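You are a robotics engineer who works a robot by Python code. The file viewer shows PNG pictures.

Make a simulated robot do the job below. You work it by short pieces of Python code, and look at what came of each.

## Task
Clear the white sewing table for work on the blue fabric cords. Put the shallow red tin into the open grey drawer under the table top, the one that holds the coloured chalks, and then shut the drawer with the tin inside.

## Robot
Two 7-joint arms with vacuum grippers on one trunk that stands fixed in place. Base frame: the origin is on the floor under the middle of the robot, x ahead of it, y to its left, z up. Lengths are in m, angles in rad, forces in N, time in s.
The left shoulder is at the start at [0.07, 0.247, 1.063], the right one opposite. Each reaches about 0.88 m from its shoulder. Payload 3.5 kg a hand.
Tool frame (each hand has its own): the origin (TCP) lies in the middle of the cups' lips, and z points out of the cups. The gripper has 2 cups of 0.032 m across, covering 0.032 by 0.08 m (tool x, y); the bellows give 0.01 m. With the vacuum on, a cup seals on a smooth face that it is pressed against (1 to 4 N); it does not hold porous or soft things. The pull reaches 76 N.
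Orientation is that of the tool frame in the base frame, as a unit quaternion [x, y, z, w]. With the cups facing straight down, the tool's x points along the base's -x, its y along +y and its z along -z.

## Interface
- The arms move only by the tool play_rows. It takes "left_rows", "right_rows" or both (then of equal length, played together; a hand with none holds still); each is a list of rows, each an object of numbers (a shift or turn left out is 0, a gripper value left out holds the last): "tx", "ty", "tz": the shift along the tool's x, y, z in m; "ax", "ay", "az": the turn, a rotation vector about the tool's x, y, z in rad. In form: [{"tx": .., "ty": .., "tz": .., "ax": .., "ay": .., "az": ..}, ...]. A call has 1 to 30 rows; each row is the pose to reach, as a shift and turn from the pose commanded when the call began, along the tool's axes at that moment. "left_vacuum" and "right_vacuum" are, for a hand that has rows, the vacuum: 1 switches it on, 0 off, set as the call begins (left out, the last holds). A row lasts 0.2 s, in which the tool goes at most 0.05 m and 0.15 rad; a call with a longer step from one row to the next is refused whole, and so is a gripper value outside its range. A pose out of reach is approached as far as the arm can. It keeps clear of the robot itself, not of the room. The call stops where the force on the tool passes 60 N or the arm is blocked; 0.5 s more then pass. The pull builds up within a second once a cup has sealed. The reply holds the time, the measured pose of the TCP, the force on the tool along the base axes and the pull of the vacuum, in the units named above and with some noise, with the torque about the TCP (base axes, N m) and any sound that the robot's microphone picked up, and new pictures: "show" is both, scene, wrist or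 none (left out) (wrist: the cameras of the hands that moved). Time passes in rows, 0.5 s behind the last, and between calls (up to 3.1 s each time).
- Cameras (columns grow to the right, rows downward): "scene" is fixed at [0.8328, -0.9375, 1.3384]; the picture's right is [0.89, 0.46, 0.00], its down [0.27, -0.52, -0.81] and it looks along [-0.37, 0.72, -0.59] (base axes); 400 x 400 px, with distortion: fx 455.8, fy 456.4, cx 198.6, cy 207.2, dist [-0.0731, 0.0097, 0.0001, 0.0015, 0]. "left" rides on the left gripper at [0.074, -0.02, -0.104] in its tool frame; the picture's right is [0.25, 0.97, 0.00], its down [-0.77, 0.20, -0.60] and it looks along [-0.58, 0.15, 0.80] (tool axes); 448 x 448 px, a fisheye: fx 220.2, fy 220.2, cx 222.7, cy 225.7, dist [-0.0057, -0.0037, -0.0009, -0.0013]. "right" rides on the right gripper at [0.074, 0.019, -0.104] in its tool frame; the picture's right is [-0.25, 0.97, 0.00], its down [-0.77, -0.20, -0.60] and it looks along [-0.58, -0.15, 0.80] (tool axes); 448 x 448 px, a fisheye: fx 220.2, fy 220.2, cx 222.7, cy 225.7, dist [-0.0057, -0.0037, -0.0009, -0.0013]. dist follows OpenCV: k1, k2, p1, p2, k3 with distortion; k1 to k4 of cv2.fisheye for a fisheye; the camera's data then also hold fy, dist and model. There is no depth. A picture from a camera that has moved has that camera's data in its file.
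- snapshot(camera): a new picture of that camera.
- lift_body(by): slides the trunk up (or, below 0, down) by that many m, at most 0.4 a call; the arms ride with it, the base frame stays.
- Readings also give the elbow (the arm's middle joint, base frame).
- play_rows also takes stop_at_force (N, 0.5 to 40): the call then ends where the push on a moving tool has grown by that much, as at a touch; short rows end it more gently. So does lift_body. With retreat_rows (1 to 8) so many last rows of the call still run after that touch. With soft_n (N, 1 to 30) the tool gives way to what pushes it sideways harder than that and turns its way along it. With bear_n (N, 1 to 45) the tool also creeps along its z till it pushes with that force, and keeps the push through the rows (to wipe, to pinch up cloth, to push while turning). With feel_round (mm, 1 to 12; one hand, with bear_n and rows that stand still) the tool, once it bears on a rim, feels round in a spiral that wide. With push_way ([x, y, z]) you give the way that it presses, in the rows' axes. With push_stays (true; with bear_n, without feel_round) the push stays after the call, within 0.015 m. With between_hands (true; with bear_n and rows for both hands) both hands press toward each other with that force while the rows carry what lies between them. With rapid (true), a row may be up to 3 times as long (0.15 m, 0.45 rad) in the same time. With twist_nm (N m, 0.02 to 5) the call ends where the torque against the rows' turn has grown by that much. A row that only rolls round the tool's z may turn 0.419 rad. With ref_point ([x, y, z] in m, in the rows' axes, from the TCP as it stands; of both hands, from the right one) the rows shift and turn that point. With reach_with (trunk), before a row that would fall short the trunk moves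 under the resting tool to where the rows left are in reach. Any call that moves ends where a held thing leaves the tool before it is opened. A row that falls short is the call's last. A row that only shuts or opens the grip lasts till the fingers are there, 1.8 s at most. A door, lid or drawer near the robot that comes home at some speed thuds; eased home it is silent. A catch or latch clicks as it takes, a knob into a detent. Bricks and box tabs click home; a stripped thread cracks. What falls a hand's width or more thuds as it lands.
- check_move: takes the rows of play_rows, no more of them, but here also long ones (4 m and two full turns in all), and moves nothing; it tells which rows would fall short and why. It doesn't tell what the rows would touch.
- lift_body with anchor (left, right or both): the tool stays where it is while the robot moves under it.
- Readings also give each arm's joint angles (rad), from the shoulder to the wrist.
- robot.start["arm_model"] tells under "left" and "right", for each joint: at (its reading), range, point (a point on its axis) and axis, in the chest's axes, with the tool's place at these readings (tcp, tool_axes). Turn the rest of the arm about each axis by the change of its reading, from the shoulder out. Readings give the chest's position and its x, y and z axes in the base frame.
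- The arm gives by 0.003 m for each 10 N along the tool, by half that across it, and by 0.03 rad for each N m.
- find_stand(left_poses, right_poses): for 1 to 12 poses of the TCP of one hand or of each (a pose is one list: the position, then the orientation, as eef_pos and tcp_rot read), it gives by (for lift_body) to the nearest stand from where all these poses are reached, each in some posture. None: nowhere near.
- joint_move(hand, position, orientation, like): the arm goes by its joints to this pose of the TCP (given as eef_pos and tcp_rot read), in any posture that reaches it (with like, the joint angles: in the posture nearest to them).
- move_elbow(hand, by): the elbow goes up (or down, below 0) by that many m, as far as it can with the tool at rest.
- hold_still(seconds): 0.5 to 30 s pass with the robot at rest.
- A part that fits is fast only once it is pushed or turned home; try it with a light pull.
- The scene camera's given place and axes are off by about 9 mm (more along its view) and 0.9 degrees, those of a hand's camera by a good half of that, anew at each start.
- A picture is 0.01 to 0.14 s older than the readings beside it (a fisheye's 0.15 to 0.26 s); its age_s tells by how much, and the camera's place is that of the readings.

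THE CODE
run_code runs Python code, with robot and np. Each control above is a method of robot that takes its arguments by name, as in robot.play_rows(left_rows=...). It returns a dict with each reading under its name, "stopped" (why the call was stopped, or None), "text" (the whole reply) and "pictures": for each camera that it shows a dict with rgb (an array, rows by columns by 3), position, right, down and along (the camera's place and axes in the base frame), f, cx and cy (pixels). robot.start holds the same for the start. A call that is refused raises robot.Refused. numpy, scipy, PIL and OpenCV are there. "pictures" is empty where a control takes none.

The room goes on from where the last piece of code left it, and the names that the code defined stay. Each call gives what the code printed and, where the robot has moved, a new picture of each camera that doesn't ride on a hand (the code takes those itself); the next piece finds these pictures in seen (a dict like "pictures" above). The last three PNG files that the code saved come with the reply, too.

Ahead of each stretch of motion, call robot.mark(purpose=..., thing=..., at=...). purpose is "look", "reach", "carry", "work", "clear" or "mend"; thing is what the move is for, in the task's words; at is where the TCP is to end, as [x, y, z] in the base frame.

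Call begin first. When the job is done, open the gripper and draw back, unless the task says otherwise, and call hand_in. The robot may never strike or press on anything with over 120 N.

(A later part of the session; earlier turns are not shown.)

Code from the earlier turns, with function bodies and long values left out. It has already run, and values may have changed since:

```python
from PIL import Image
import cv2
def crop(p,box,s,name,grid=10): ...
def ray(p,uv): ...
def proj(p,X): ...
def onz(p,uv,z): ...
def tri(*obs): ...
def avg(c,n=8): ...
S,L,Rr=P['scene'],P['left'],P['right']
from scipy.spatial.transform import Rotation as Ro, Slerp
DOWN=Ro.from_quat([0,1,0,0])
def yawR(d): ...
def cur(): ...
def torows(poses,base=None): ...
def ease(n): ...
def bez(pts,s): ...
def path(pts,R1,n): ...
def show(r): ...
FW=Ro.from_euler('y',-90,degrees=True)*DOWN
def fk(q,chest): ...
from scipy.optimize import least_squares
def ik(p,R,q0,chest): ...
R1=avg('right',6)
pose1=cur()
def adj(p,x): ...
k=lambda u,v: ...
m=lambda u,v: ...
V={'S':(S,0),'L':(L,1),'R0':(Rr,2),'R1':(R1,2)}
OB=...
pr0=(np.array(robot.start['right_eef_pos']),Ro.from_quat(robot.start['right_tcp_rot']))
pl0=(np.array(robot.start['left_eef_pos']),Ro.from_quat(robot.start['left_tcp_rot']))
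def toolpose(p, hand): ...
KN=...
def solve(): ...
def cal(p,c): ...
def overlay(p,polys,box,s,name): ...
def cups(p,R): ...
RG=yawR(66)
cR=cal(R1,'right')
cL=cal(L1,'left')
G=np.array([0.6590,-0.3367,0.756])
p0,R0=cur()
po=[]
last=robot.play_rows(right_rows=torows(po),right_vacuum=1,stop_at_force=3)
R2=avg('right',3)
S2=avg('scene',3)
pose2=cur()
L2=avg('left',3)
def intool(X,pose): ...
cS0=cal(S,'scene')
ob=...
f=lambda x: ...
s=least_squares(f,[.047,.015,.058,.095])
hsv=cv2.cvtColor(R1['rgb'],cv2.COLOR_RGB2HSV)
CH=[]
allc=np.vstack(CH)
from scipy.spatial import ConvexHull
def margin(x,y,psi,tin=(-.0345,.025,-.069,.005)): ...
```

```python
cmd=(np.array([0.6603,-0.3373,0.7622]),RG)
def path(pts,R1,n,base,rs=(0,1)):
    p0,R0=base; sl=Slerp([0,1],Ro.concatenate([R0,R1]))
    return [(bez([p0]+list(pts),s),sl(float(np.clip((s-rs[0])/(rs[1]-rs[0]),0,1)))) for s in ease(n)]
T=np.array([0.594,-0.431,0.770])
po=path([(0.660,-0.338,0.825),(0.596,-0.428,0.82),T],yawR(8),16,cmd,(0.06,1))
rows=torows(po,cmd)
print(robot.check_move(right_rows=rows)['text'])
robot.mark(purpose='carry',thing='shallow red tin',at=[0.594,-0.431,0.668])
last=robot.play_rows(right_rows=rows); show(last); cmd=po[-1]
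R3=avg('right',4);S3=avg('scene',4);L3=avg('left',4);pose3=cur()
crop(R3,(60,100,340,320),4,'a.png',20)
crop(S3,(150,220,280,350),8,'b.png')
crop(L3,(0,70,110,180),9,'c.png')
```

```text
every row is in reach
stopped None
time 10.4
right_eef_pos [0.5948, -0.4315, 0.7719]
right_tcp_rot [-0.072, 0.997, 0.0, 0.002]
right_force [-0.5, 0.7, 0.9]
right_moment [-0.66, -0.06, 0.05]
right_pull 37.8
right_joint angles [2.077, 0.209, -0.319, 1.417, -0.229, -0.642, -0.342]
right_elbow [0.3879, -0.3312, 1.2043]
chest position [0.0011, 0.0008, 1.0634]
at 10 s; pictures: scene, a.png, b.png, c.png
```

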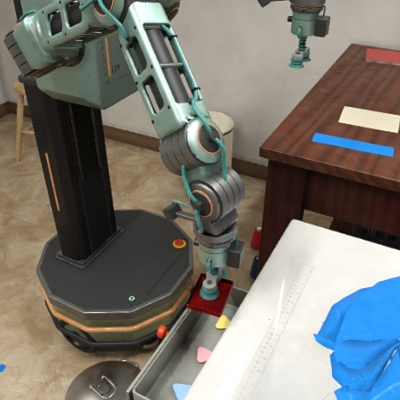

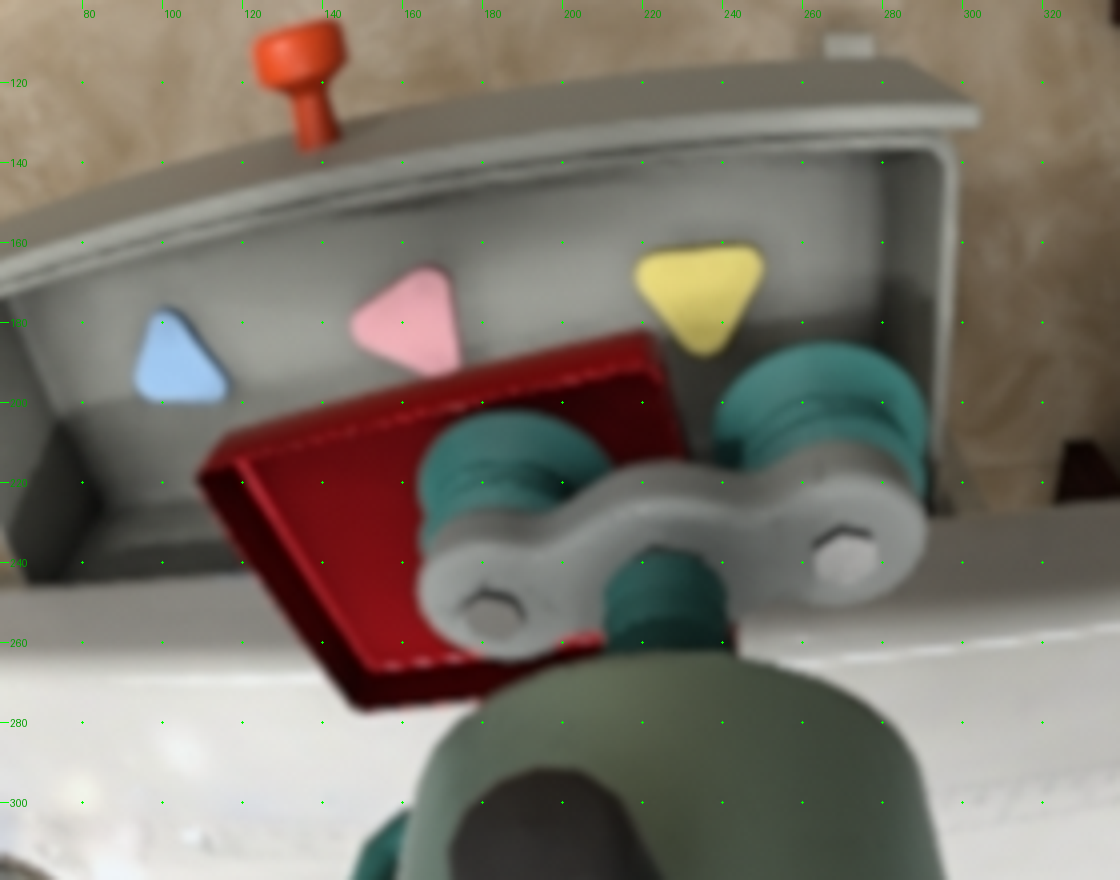

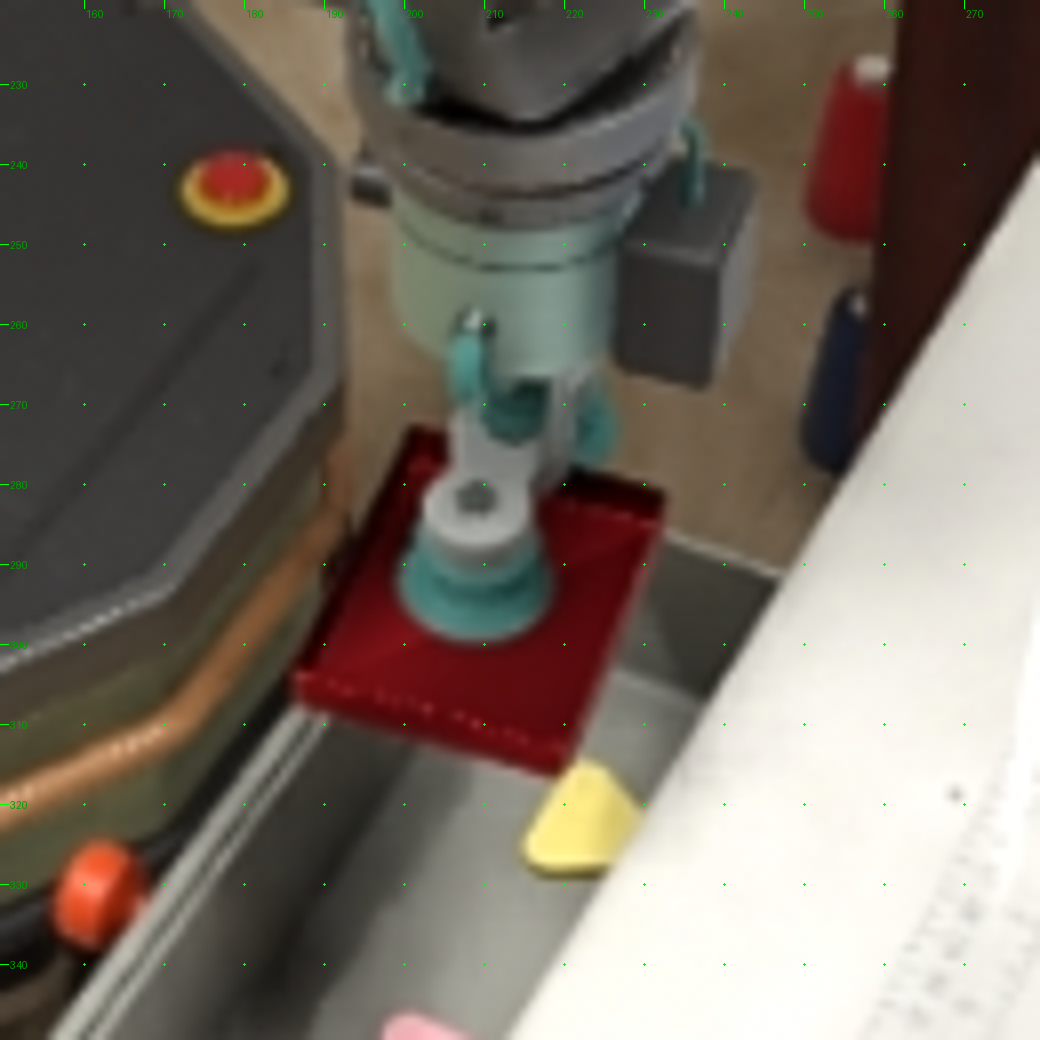

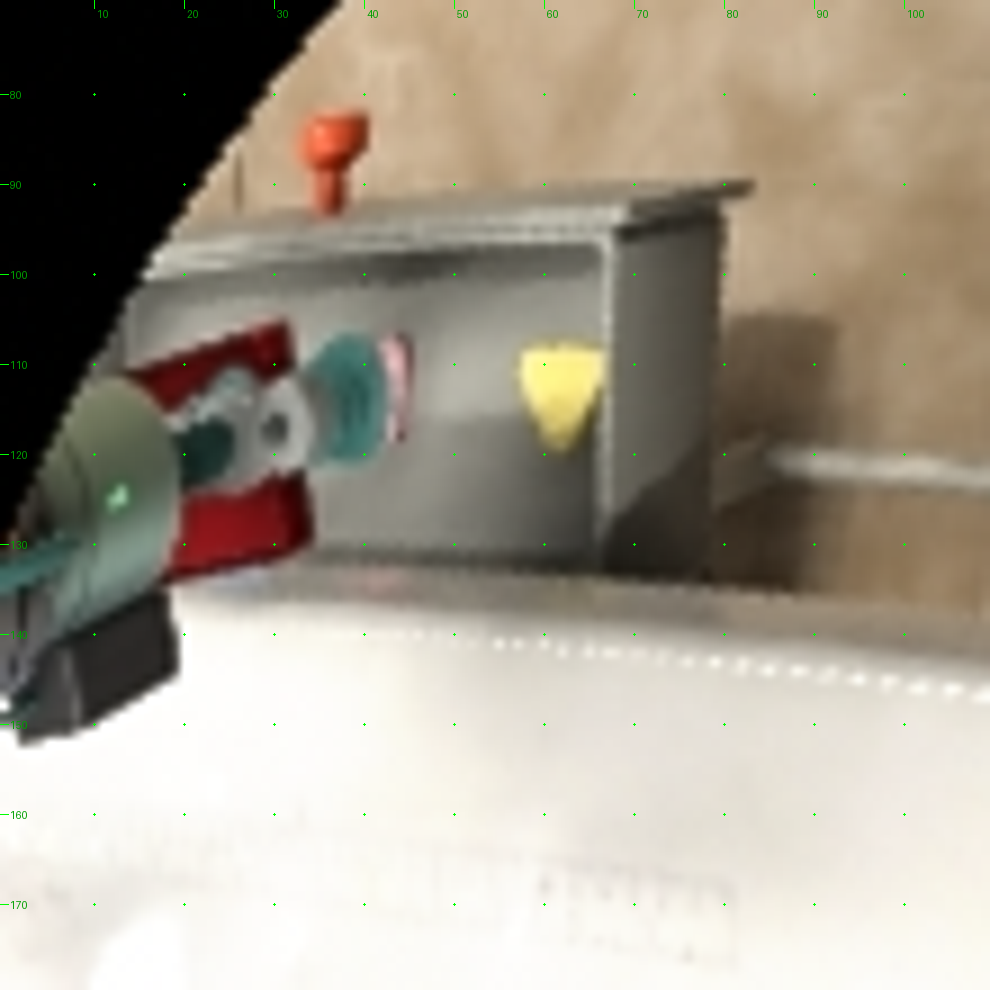

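```python
V['R3']=(R3,2)
OB['yellow']['R3']=(234.7,172.5);OB['pink']['R3']=(162.7,180.3);OB['blue']['R3']=(103.3,190.3);OB['knob']['R3']=(134.3,113);OB['fc']['R3']=(303.7,128.7);OB['bc']['R3']=(297,136.3)
KN+= [('S',pose3,-1,'b',(209,281.5)),('S',pose3,-1,'c',(208.8,292.7)),('L',pose3,1,'b',(29.8,117)),('S',pose2,-1,'b',(278.5,262.5)),('S',pose2,1,'b',(259.9,248.5)),('L',pose2,1,'b',(59.5,138.7))]
cx,PT=solve()
cR3,cS3,cL3=cal(R3,'right'),cal(S3,'scene'),cal(L3,'left')
print('B',tri((cS3,(220.5,313.5)),(cR3,(148.5,278))))
print('C',tri((cS3,(185.7,304)),(cR3,(108,219))))
print('D',tri((cS3,(200.7,272.3)),(cR3,(225,191))))
print('inner front');[print(onz(cR3,uv,.713).round(4)) for uv in [(80,167.5),(140,151),(200,141),(280,137)]]
print('edge low');[print(onz(cR3,uv,z).round(4)) for uv in [(70,246),(320,226)] for z in (.718,.722)]
print('edge up');[print(onz(cR3,uv,z).round(4)) for uv in [(80,263),(320,252.5)] for z in (.752,.756)]
print('front bottom');[print(onz(cR3,uv,z).round(4)) for uv in [(286,114)] for z in (.65,.655,.66)]
Image.fromarray(R3['rgb']).resize((1120,1120),Image.LANCZOS).save('a.png')
```

```text
[ 0.0005 -0.0009 -0.0101  0.0015 -0.0061 -0.0047 -0.0004 -0.0013 -0.0035
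  0.0008 -0.0077  0.0068  0.      0.003  -0.004  -0.0001  0.0031  0.0088
  0.026 ] 0.6949952010198435
A [ 0.6724 -0.3031  0.7683]
B [ 0.7397 -0.3342  0.7697]
C [ 0.7159 -0.3879  0.7698]
D [ 0.6493 -0.3587  0.7703]
yellow [ 0.6135 -0.4197  0.6656]
pink [ 0.6127 -0.4994  0.6648]
blue [ 0.6115 -0.5787  0.6651]
knob [ 0.5309 -0.5039  0.6842]
fc [ 0.5577 -0.3627  0.7148]
bc [ 0.5643 -0.3686  0.7136]
fc2 [ 0.5554 -0.6474  0.7126]
estop [0.1754 0.151  0.265 ]
led [ 0.1758 -0.155   0.2593]
btc [0.498  0.0254 0.7951]
spR [0.344  0.5441 0.1183]
spB [0.4106 0.3768 0.1107]
tabfar [ 1.1935 -0.1739  0.76  ]
B (array([ 0.6387, -0.4933,  0.78  ]), [0.0, 0.0])
C (array([ 0.5805, -0.5016,  0.7807]), [0.0009, 0.0009])
D (array([ 0.5697, -0.4279,  0.785 ]), [0.001, 0.001])
inner front
[ 0.5625 -0.5608  0.713 ]
[ 0.5616 -0.4952  0.713 ]
[ 0.5621 -0.4446  0.713 ]
[ 0.5648 -0.3817  0.713 ]
edge low
[ 0.651  -0.6257  0.718 ]
[ 0.6478 -0.6207  0.722 ]
[ 0.6552 -0.3387  0.718 ]
[ 0.6519 -0.3408  0.722 ]
edge up
[ 0.647  -0.5852  0.752 ]
[ 0.6431 -0.5803  0.756 ]
[ 0.6576 -0.3507  0.752 ]
[ 0.6533 -0.3529  0.756 ]
front bottom
[ 0.5564 -0.3589  0.65  ]
[ 0.5556 -0.3603  0.655 ]
[ 0.5548 -0.3617  0.66  ]
at 10 s; pictures: a.png
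```

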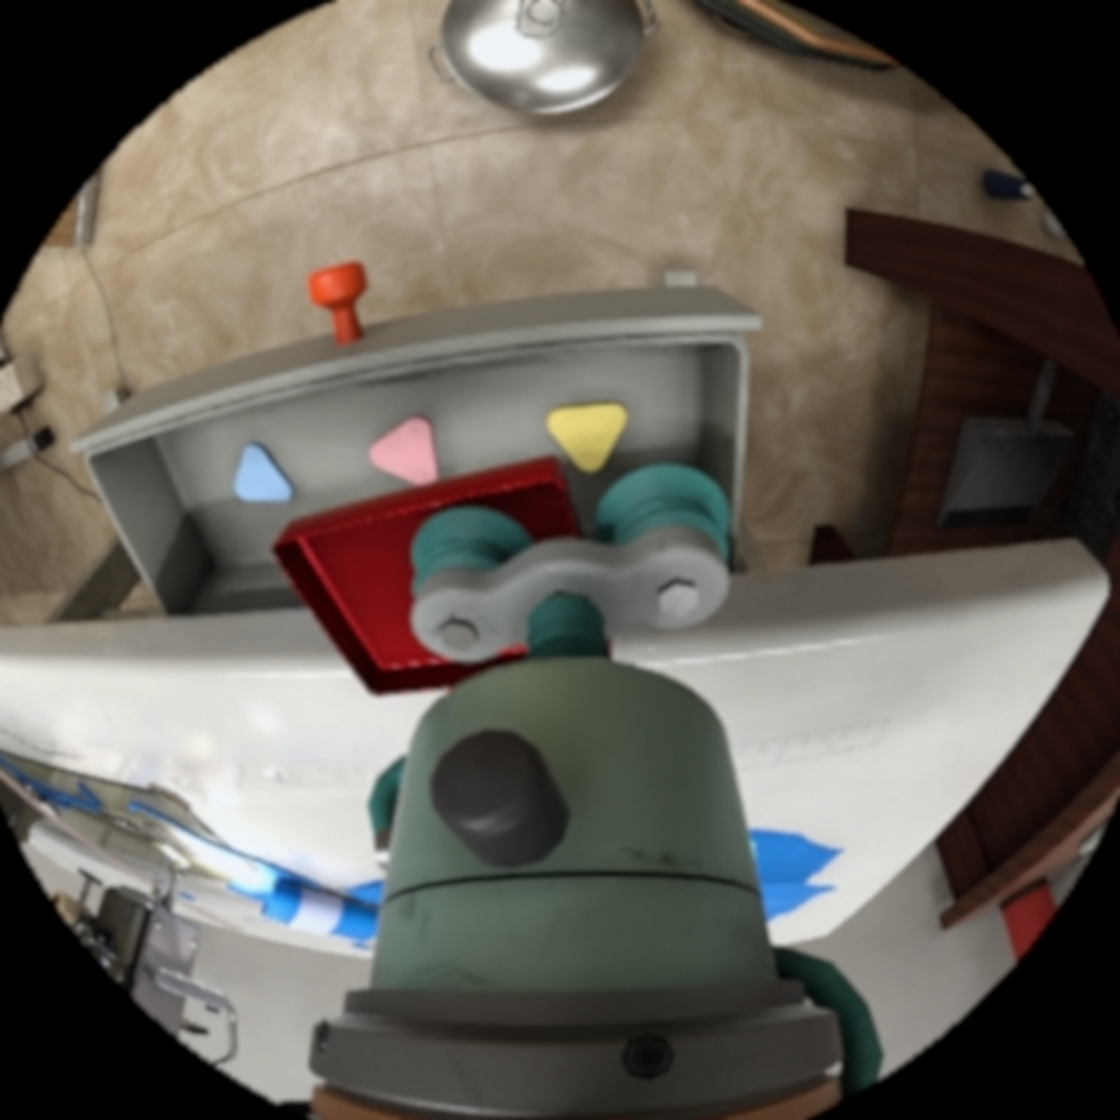

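```python
po=[(np.array([0.5945,-0.431,z]),yawR(a)) for z,a in [(0.755,8),(0.735,8),(0.715,8),(0.702,9),(0.692,14),(0.683,19),(0.676,22),(0.672,22),(0.669,22),(0.667,22),(0.665,22),(0.663,22),(0.661,22),(0.659,22),(0.657,22),(0.655,22),(0.653,22)]]
last=robot.play_rows(right_rows=torows(po,cmd),stop_at_force=2.5); show(last); print(last['text'][-300:])
R4=avg('right',4);S4=avg('scene',4);L4=avg('left',4);pose4=cur()
crop(R4,(40,100,340,320),4,'a.png',20)
crop(S4,(130,260,270,400),7,'b.png')
crop(L4,(0,70,110,180),9,'c.png')
```

```text
stopped stopped in row 12 (right hand): the force on the tool changed by as much as was asked; the commanded pose now lies on the row's line, as far along as the tool got
time 15.7
right_eef_pos [0.5975, -0.4302, 0.6684]
right_tcp_rot [-0.192, 0.981, -0.004, 0.003]
right_force [0.3, -0.2, 0.1]
right_moment [-0.74, -0.29, 0.0]
right_pull 37.9
right_joint angles [1.82, 0.209, -0.312, 1.264, -0.29, -0.532, -0.515]
right_elbow [0.412, -0.3306, 1.1184]
chest position [0.001, 0.0007, 1.0633]
down, up): [-0.558, 0.282]
chest position: [0.001, 0.0007, 1.0633]
chest axes: [[1.0, 0.0, 0.0], [0.0, 1.0, -0.0001], [0.0, 0.0001, 1.0]]
stopped in row 12 (right hand): the force on the tool changed by as much as was asked; the commanded pose now lies on the row's line, as far along as the tool got
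at 16 s; pictures: scene, a.png, b.png, c.png
```

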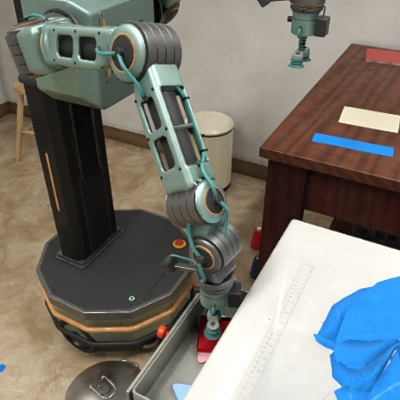

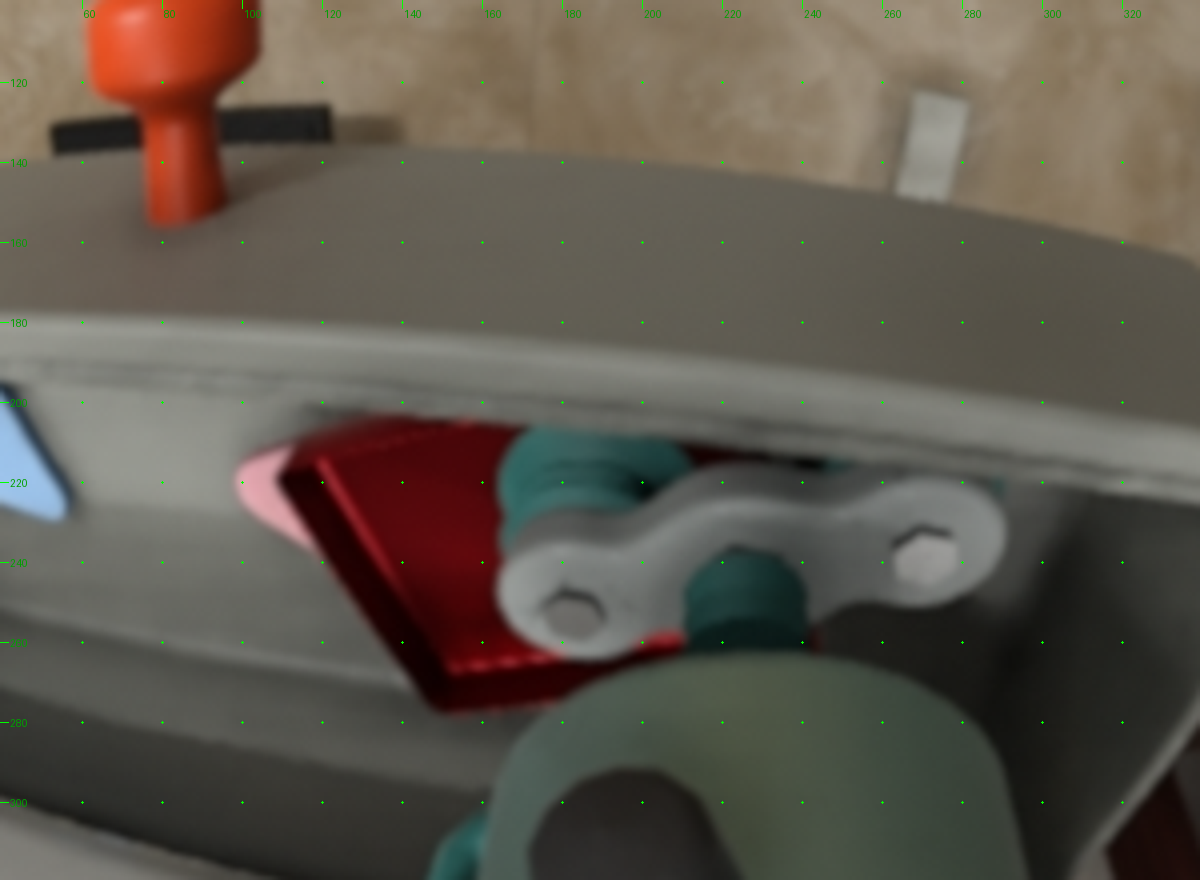

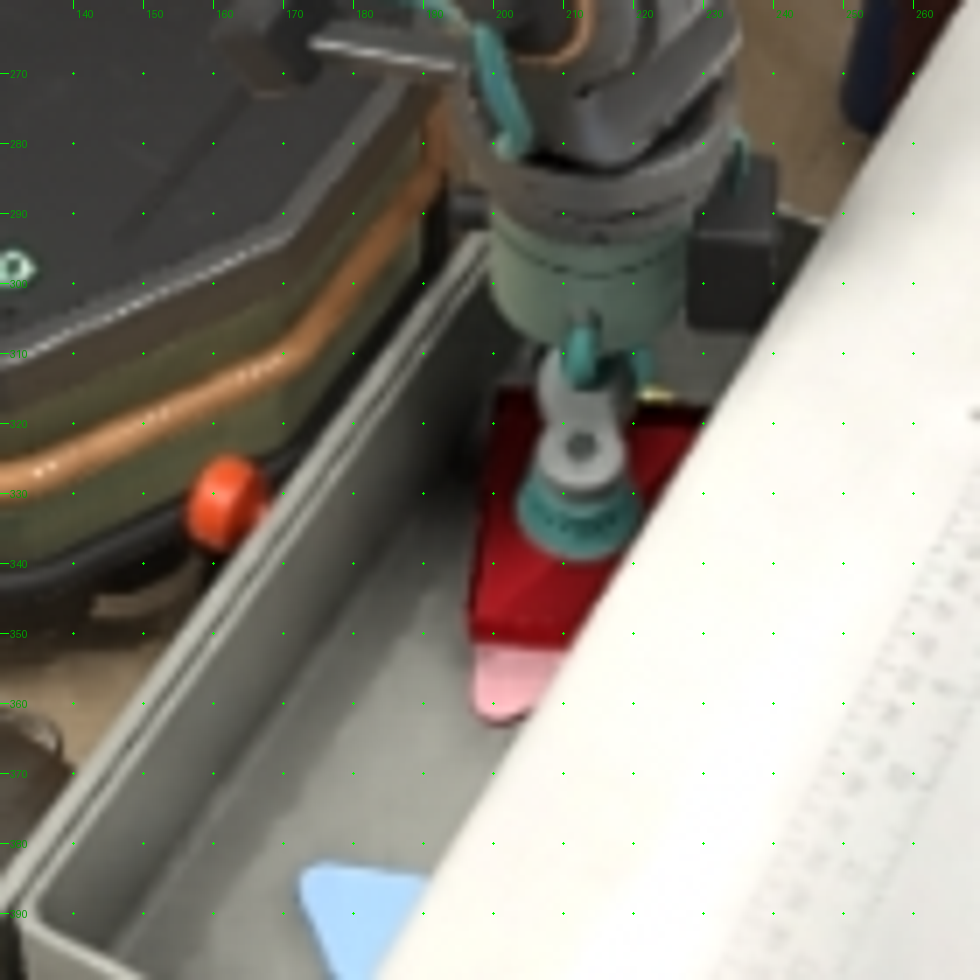

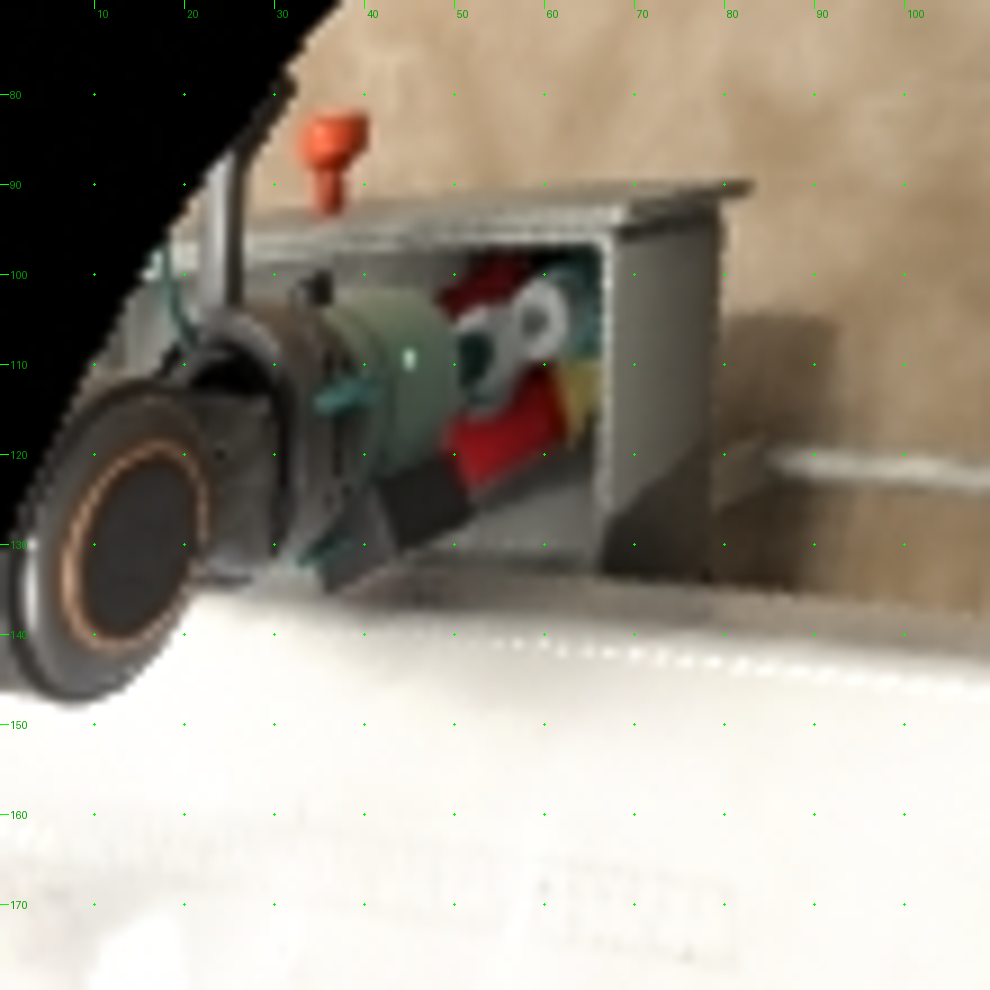

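```python
robot.mark(purpose='clear',thing='shallow red tin',at=[0.593,-0.430,0.735])
last=robot.play_rows(right_rows=[dict(tx=0.)],right_vacuum=0); show(last)
cmd=(np.array([0.5945,-0.431,last['right_eef_pos'][2]]),yawR(22))
def pitchR(p,y=0): return Ro.from_euler('z',y,degrees=True)*Ro.from_euler('y',-p,degrees=True)*DOWN
from scipy.interpolate import PchipInterpolator
z0=cmd[0][2]
key=np.array([[0,0.5945,-0.431,z0,0,22],[2,0.5935,-0.430,z0+.018,0,22],[5,0.589,-0.430,0.732,5,19],[8,0.572,-0.431,0.752,23,12],[11,0.545,-0.433,0.747,45,6],[14,0.527,-0.434,0.722,67,2],[17,0.527,-0.435,0.692,86,0],[19,0.536,-0.435,0.684,90,0]])
sp=PchipInterpolator(key[:,0],key[:,1:])
po=[(v[:3],pitchR(v[3],v[4])) for v in sp(np.arange(1,20))]
rows=torows(po,cmd)
print(max((a[1].inv()*b[1]).magnitude() for a,b in zip(po,po[1:])))
print(robot.check_move(right_rows=rows+torows([((0.60,-.435,.684),FW),((0.70,-.435,.684),FW)],cmd))['text'])
print('back wall',onz(cal(R4,'right'),(140,271),.659),onz(cal(R4,'right'),(45,253),.659))
R5=avg('right',3);crop(R5,(40,100,340,320),4,'a.png',20)
```

```text
stopped None
time 16.5
right_eef_pos [0.5958, -0.4304, 0.6676]
right_tcp_rot [-0.192, 0.981, 0.0, 0.001]
right_force [-0.4, -0.5, 0.0]
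right_moment [0.02, 0.04, 0.02]
right_pull 0.0
right_joint angles [1.822, 0.213, -0.312, 1.265, -0.291, -0.536, -0.515]
right_elbow [0.416, -0.3331, 1.1206]
chest position [0.0012, 0.0002, 1.0634]
0.1356540020304367
every row is in reach
back wall [ 0.67006103 -0.49528627  0.659     ] [ 0.66946888 -0.60678822  0.659     ]
at 17 s; pictures: scene, a.png
```

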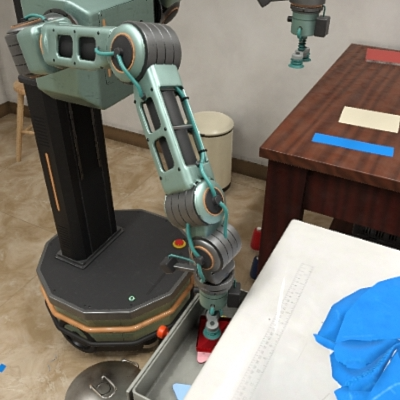

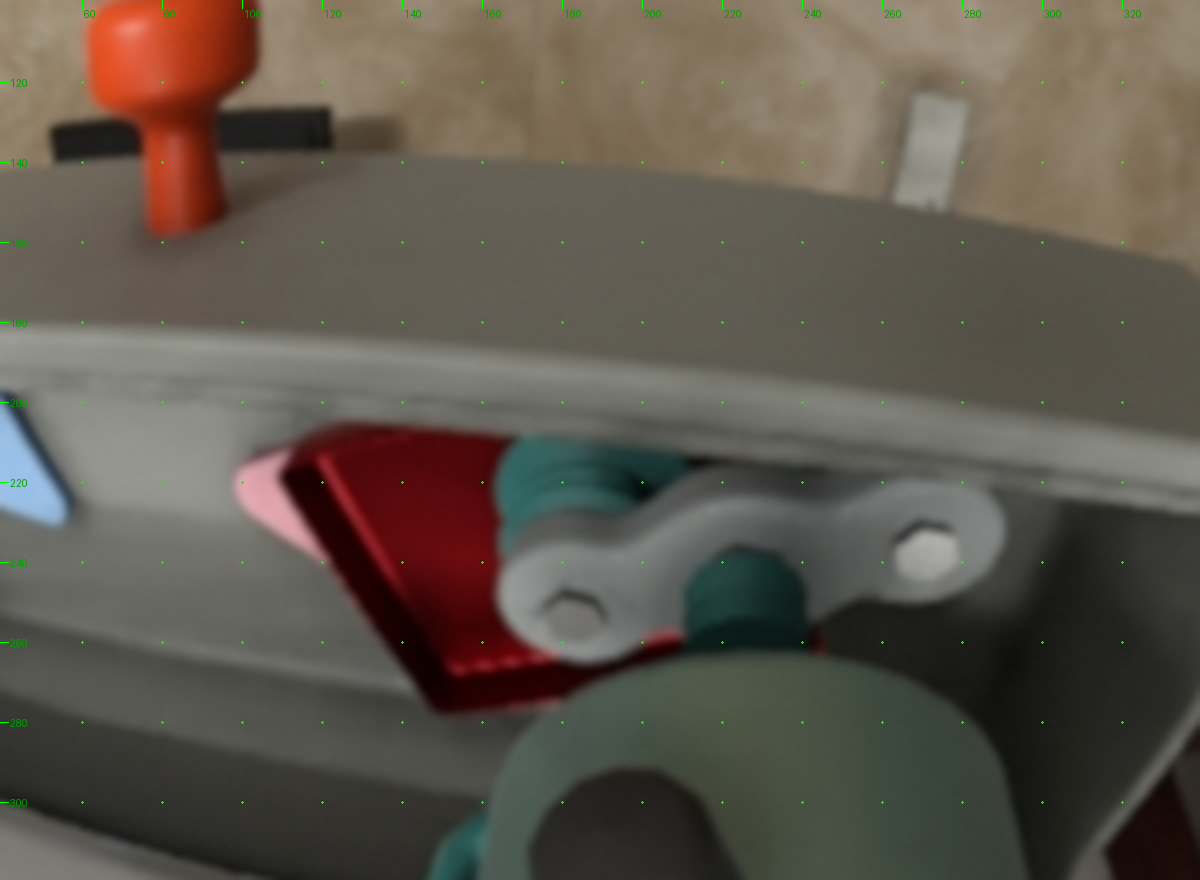

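```python
key[2,1]=0.5915; key[1,1]=0.594
sp=PchipInterpolator(key[:,0],key[:,1:])
po=[(v[:3],pitchR(v[3],v[4])) for v in sp(np.arange(1,20))]
robot.mark(purpose='reach',thing='grey drawer',at=[0.536,-0.435,0.684])
last=robot.play_rows(right_rows=torows(po,cmd)); show(last); cmd=po[-1]
R6=avg('right',4);S6=avg('scene',4);L6=avg('left',4);pose6=cur()
Image.fromarray(R6['rgb'][::-1,::-1]).resize((1120,1120),Image.LANCZOS).save('a.png')
crop(S6,(110,250,270,400),7,'b.png')
crop(L6,(0,50,110,160),9,'c.png')
```

```text
stopped None
time 21.3
right_eef_pos [0.5369, -0.4339, 0.6855]
right_tcp_rot [-0.001, 0.706, 0.0, 0.708]
right_force [-0.2, 0.0, -0.2]
right_moment [-0.02, 0.01, 0.0]
right_pull 0.0
right_joint angles [0.972, 0.97, 0.77, 1.511, -1.464, 0.476, -1.876]
right_elbow [0.2398, -0.5291, 0.9187]
chest position [0.0011, 0.0004, 1.0638]
at 21 s; pictures: scene, a.png, b.png, c.png
```

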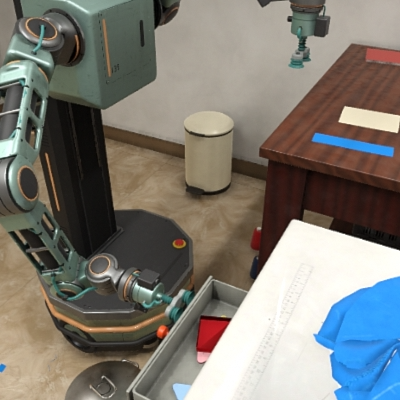

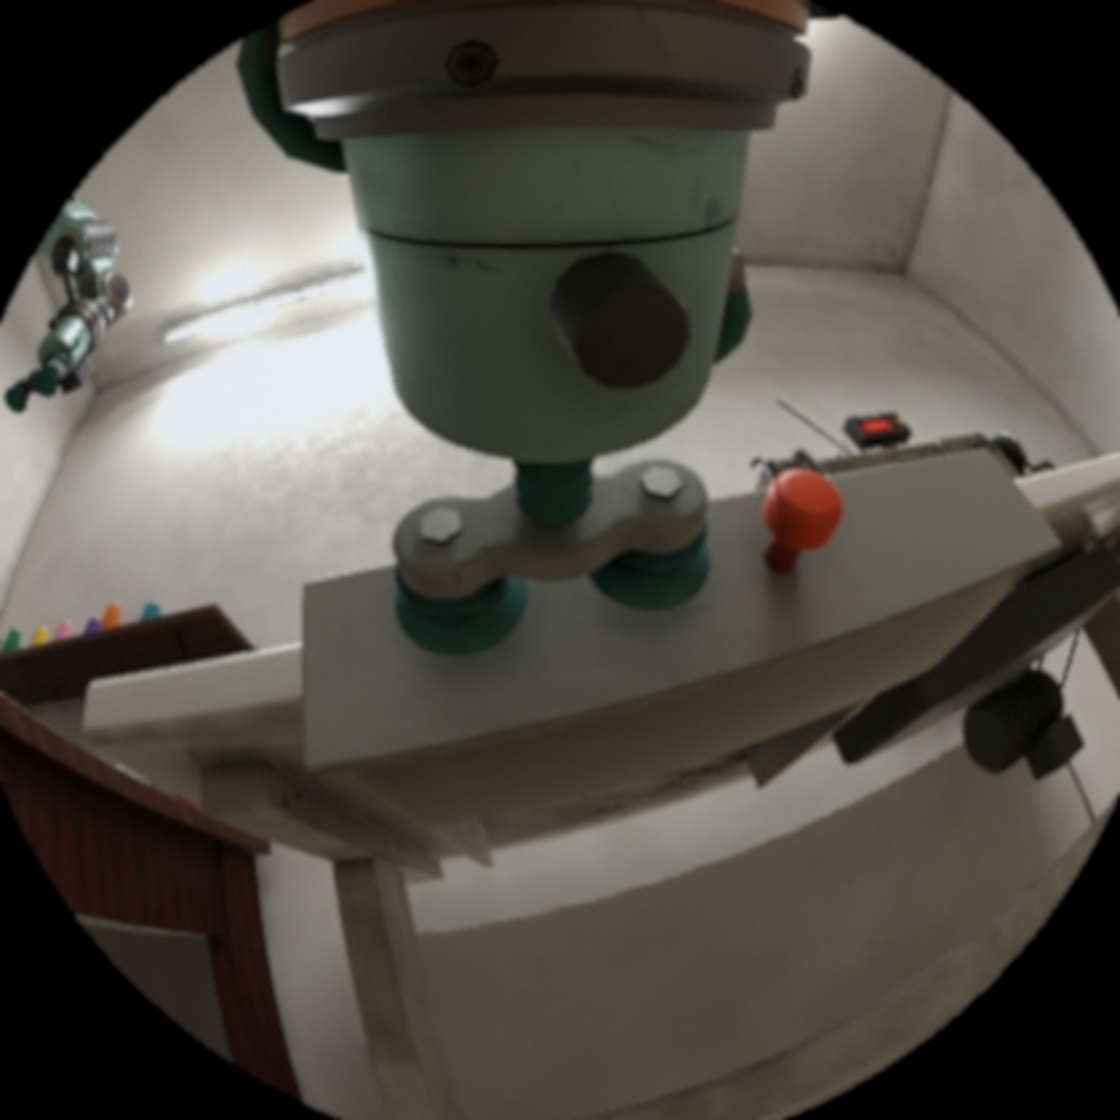

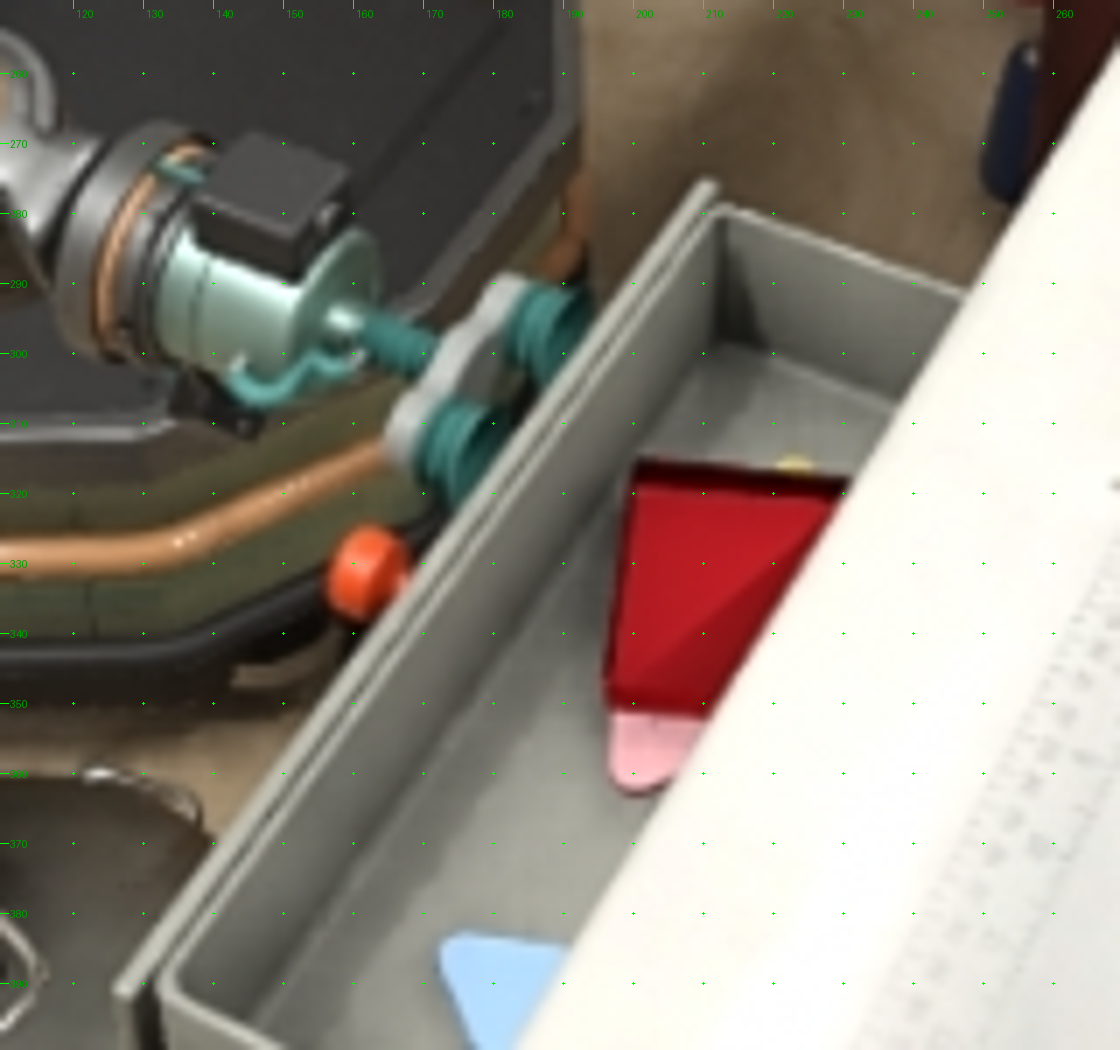

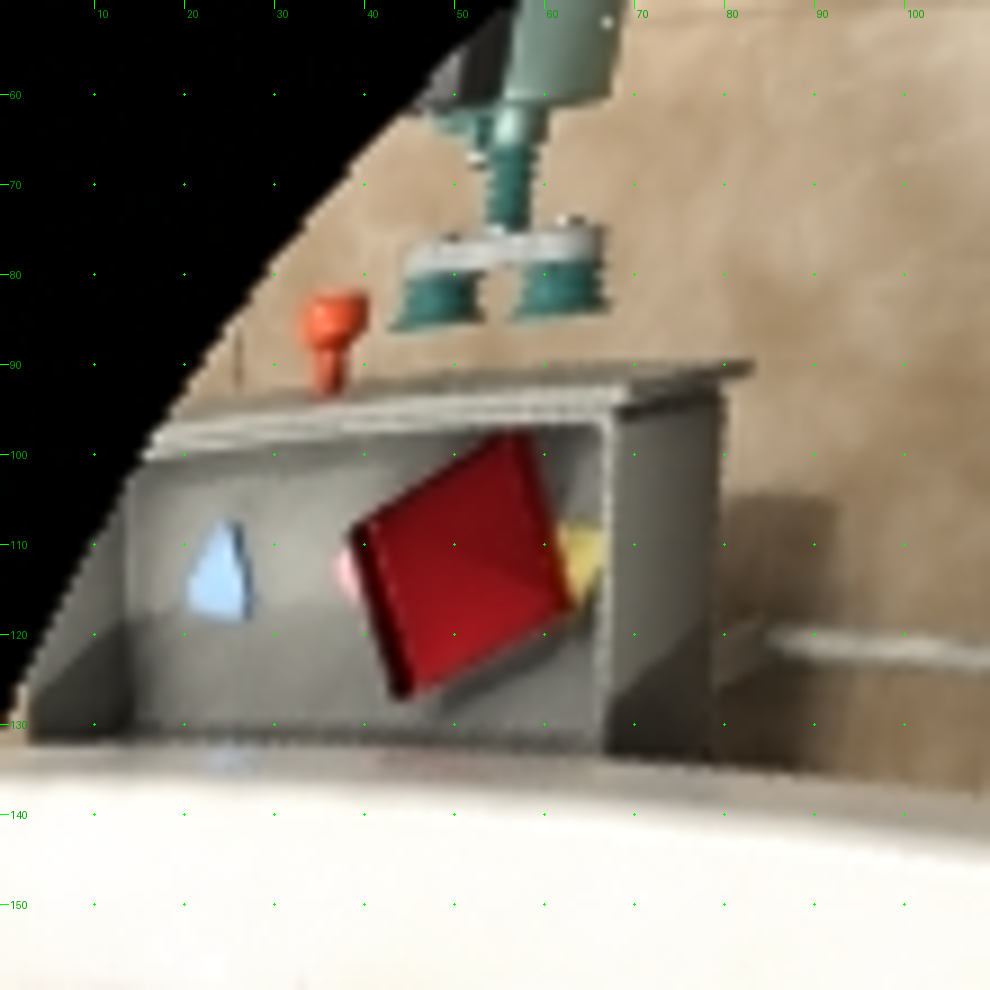

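```python
robot.mark(purpose='work',thing='grey drawer',at=[0.66,-0.435,0.684])
rows=[dict(tz=float(d)) for d in np.linspace(0.0055,0.165,30)]
print(robot.check_move(right_rows=rows)['text'])
last=robot.play_rows(right_rows=rows,stop_at_force=14); print(last['text'])
R7=avg('right',4);S7=avg('scene',4);L7=avg('left',4);pose7=cur()
Image.fromarray(R7['rgb'][::-1,::-1]).resize((1120,1120),Image.LANCZOS).save('a.png')
crop(S7,(110,250,270,400),7,'b.png')
crop(L7,(0,70,110,180),9,'c.png')
```

```text
every row is in reach
time: 27.2
left_eef_pos: [0.5833, -0.0135, 1.0401]
left_tcp_rot: [0.0, 1.0, 0.0, 0.0]
left_force: [-0.4, 0.4, 0.1]
left_moment: [0.03, 0.05, 0.01]
left_pull: 0.2
left_joint angles: [2.471, -0.251, 0.534, 1.215, 0.424, -1.201, 0.169]
left_elbow: [0.3014, 0.1419, 1.316]
right_eef_pos: [0.6574, -0.4331, 0.6859]
right_tcp_rot: [-0.002, 0.705, 0.001, 0.709]
right_force: [-5.8, 0.7, -0.6]
right_moment: [0.02, 0.02, -0.02]
right_pull: 0.1
right_joint angles: [0.967, 0.857, 1.054, 1.189, -1.07, 0.412, -1.634]
right_elbow: [0.2698, -0.4992, 0.9059]
right joints allow a turn about the tool's z of: [5.236, -5.934]
trunk travel left (down, up): [-0.558, 0.282]
chest position: [0.0003, -0.0002, 1.0615]
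chest axes: [[1.0, 0.0001, 0.0006], [-0.0001, 1.0, 0.0002], [-0.0006, -0.0002, 1.0]]
heard: thud
stopped in row 24 (right hand): the force on the tool changed by as much as was asked; the commanded pose now lies on the row's line, as far along as the tool got
at 27 s; pictures: scene, a.png, b.png, c.png
```

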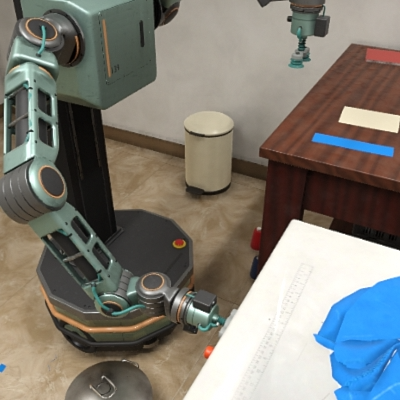

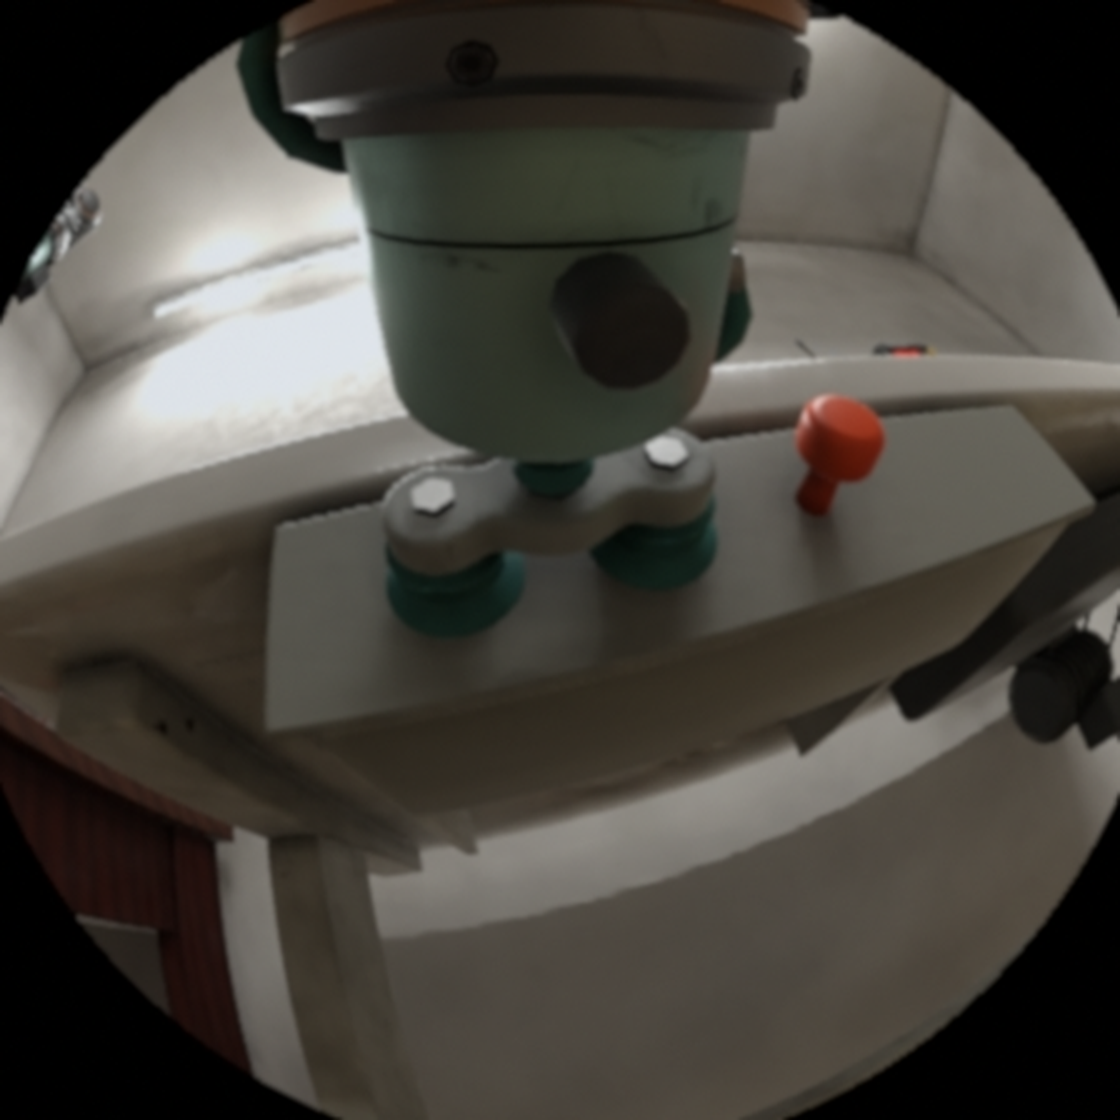

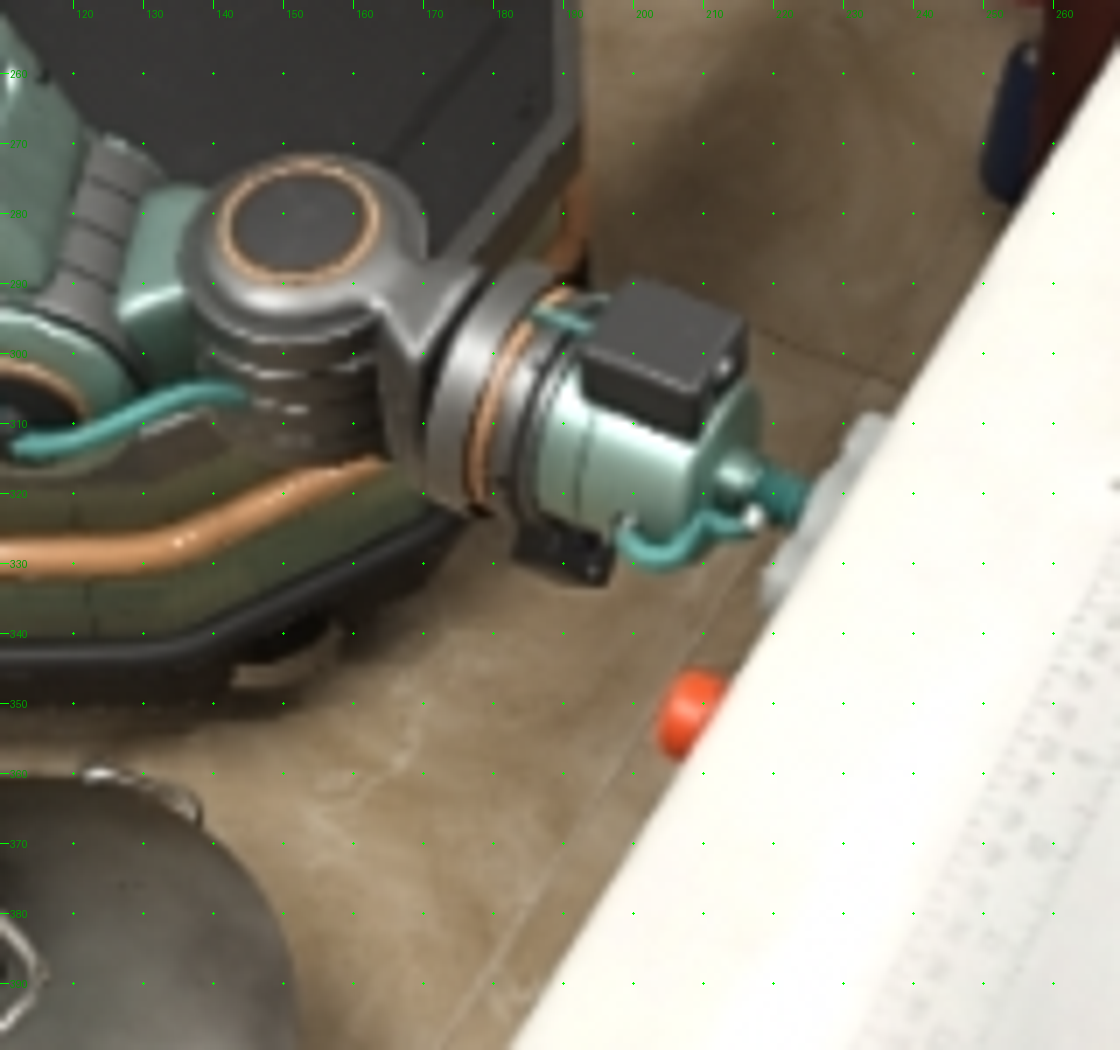

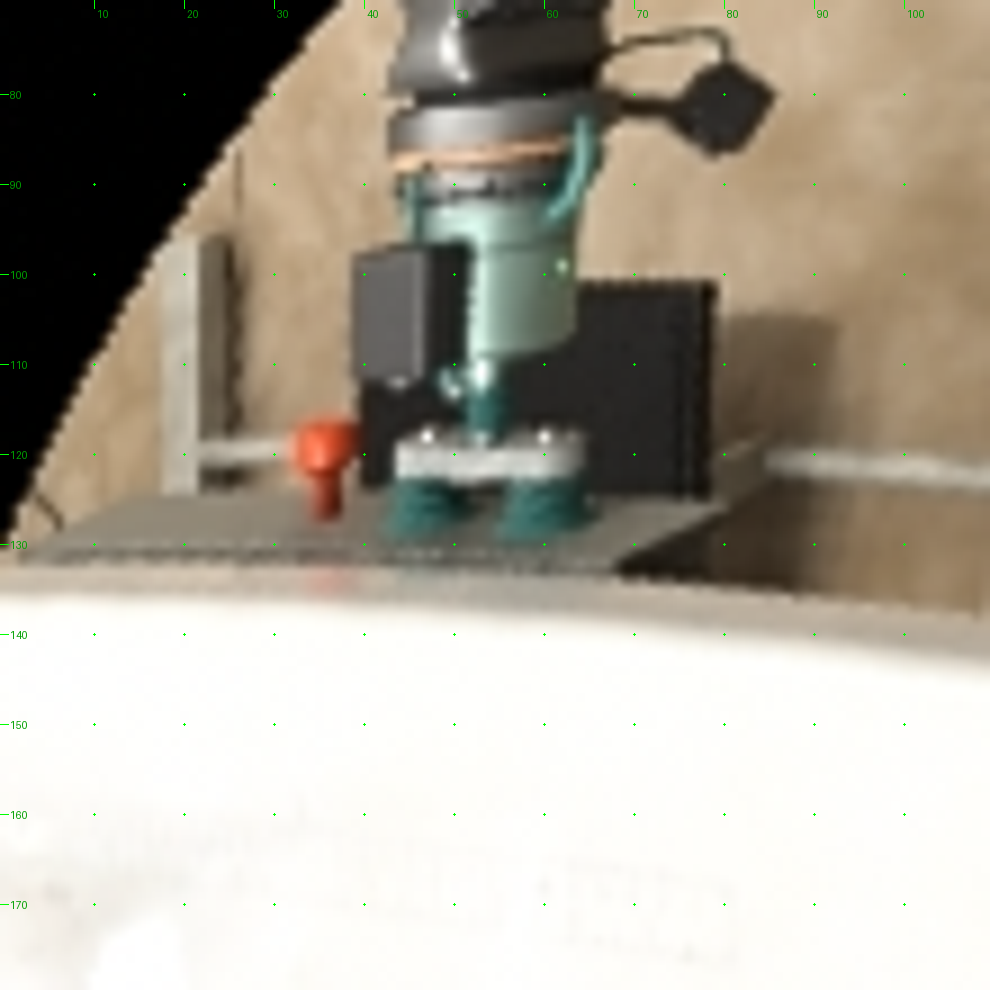

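```python
fl=lambda u,v:(447-(u/2.5-.5),447-(v/2.5-.5))
print('knob before',tri((cal(S6,'scene'),(162,331.3)),(cal(L6,'left'),(36.7,85)),(cal(R6,'right'),fl(803,509))))
print('knob now',tri((cal(S7,'scene'),(208.7,351.5)),(cal(L7,'left'),(35.7,118.8)),(cal(R7,'right'),fl(840,438))))
print('front low corner',tri((cal(L7,'left'),(80.5,125.5)),(cal(R7,'right'),fl(267,731))), tri((cal(L6,'left'),(83,90)),(cal(R6,'right'),fl(306,768))))
print('front top corner',tri((cal(L7,'left'),(68,132)),(cal(R7,'right'),fl(275,525))))
```

```text
knob before (array([ 0.5313, -0.5035,  0.6856]), [0.0016, 0.0002, 0.0016])
knob now (array([ 0.6243, -0.5032,  0.6847]), [0.0006, 0.0006, 0.0011])
front low corner (array([ 0.6473, -0.3628,  0.6565]), [0.0012, 0.0012]) (array([ 0.5557, -0.3605,  0.6575]), [0.0, 0.0])
front top corner (array([ 0.6477, -0.3621,  0.714 ]), [0.0016, 0.0016])
at 27 s; pictures: none, as the robot has not moved
```

```python
robot.mark(purpose='clear',thing='grey drawer',at=[0.54,-0.433,0.705])
rows=[dict(tz=float(-.12*s),tx=float(-.02*s*s)) for s in ease(7)]
print(robot.check_move(right_rows=rows)['text'])
last=robot.play_rows(right_rows=rows); show(last); print([l for l in last['text'].splitlines() if 'heard' in l])
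R8=avg('right',4);S8=avg('scene',4);L8=avg('left',4)
Image.fromarray(R8['rgb'][::-1,::-1]).resize((1000,1000),Image.LANCZOS).save('a.png')
crop(S8,(110,250,270,400),7,'b.png')
Image.fromarray(L8['rgb']).resize((1000,1000),Image.LANCZOS).save('c.png')
```

```text
every row is in reach
stopped None
time 29.6
right_eef_pos [0.5391, -0.4345, 0.7043]
right_tcp_rot [-0.002, 0.705, -0.001, 0.709]
right_force [0.1, 0.2, 0.0]
right_moment [-0.01, -0.01, 0.01]
right_pull 0.1
right_joint angles [0.873, 1.079, 1.028, 1.62, -1.328, 0.379, -1.958]
right_elbow [0.2068, -0.5471, 0.9236]
chest position [-0.0004, -0.0, 1.0614]
[]
at 30 s; pictures: scene, a.png, b.png, c.png
```

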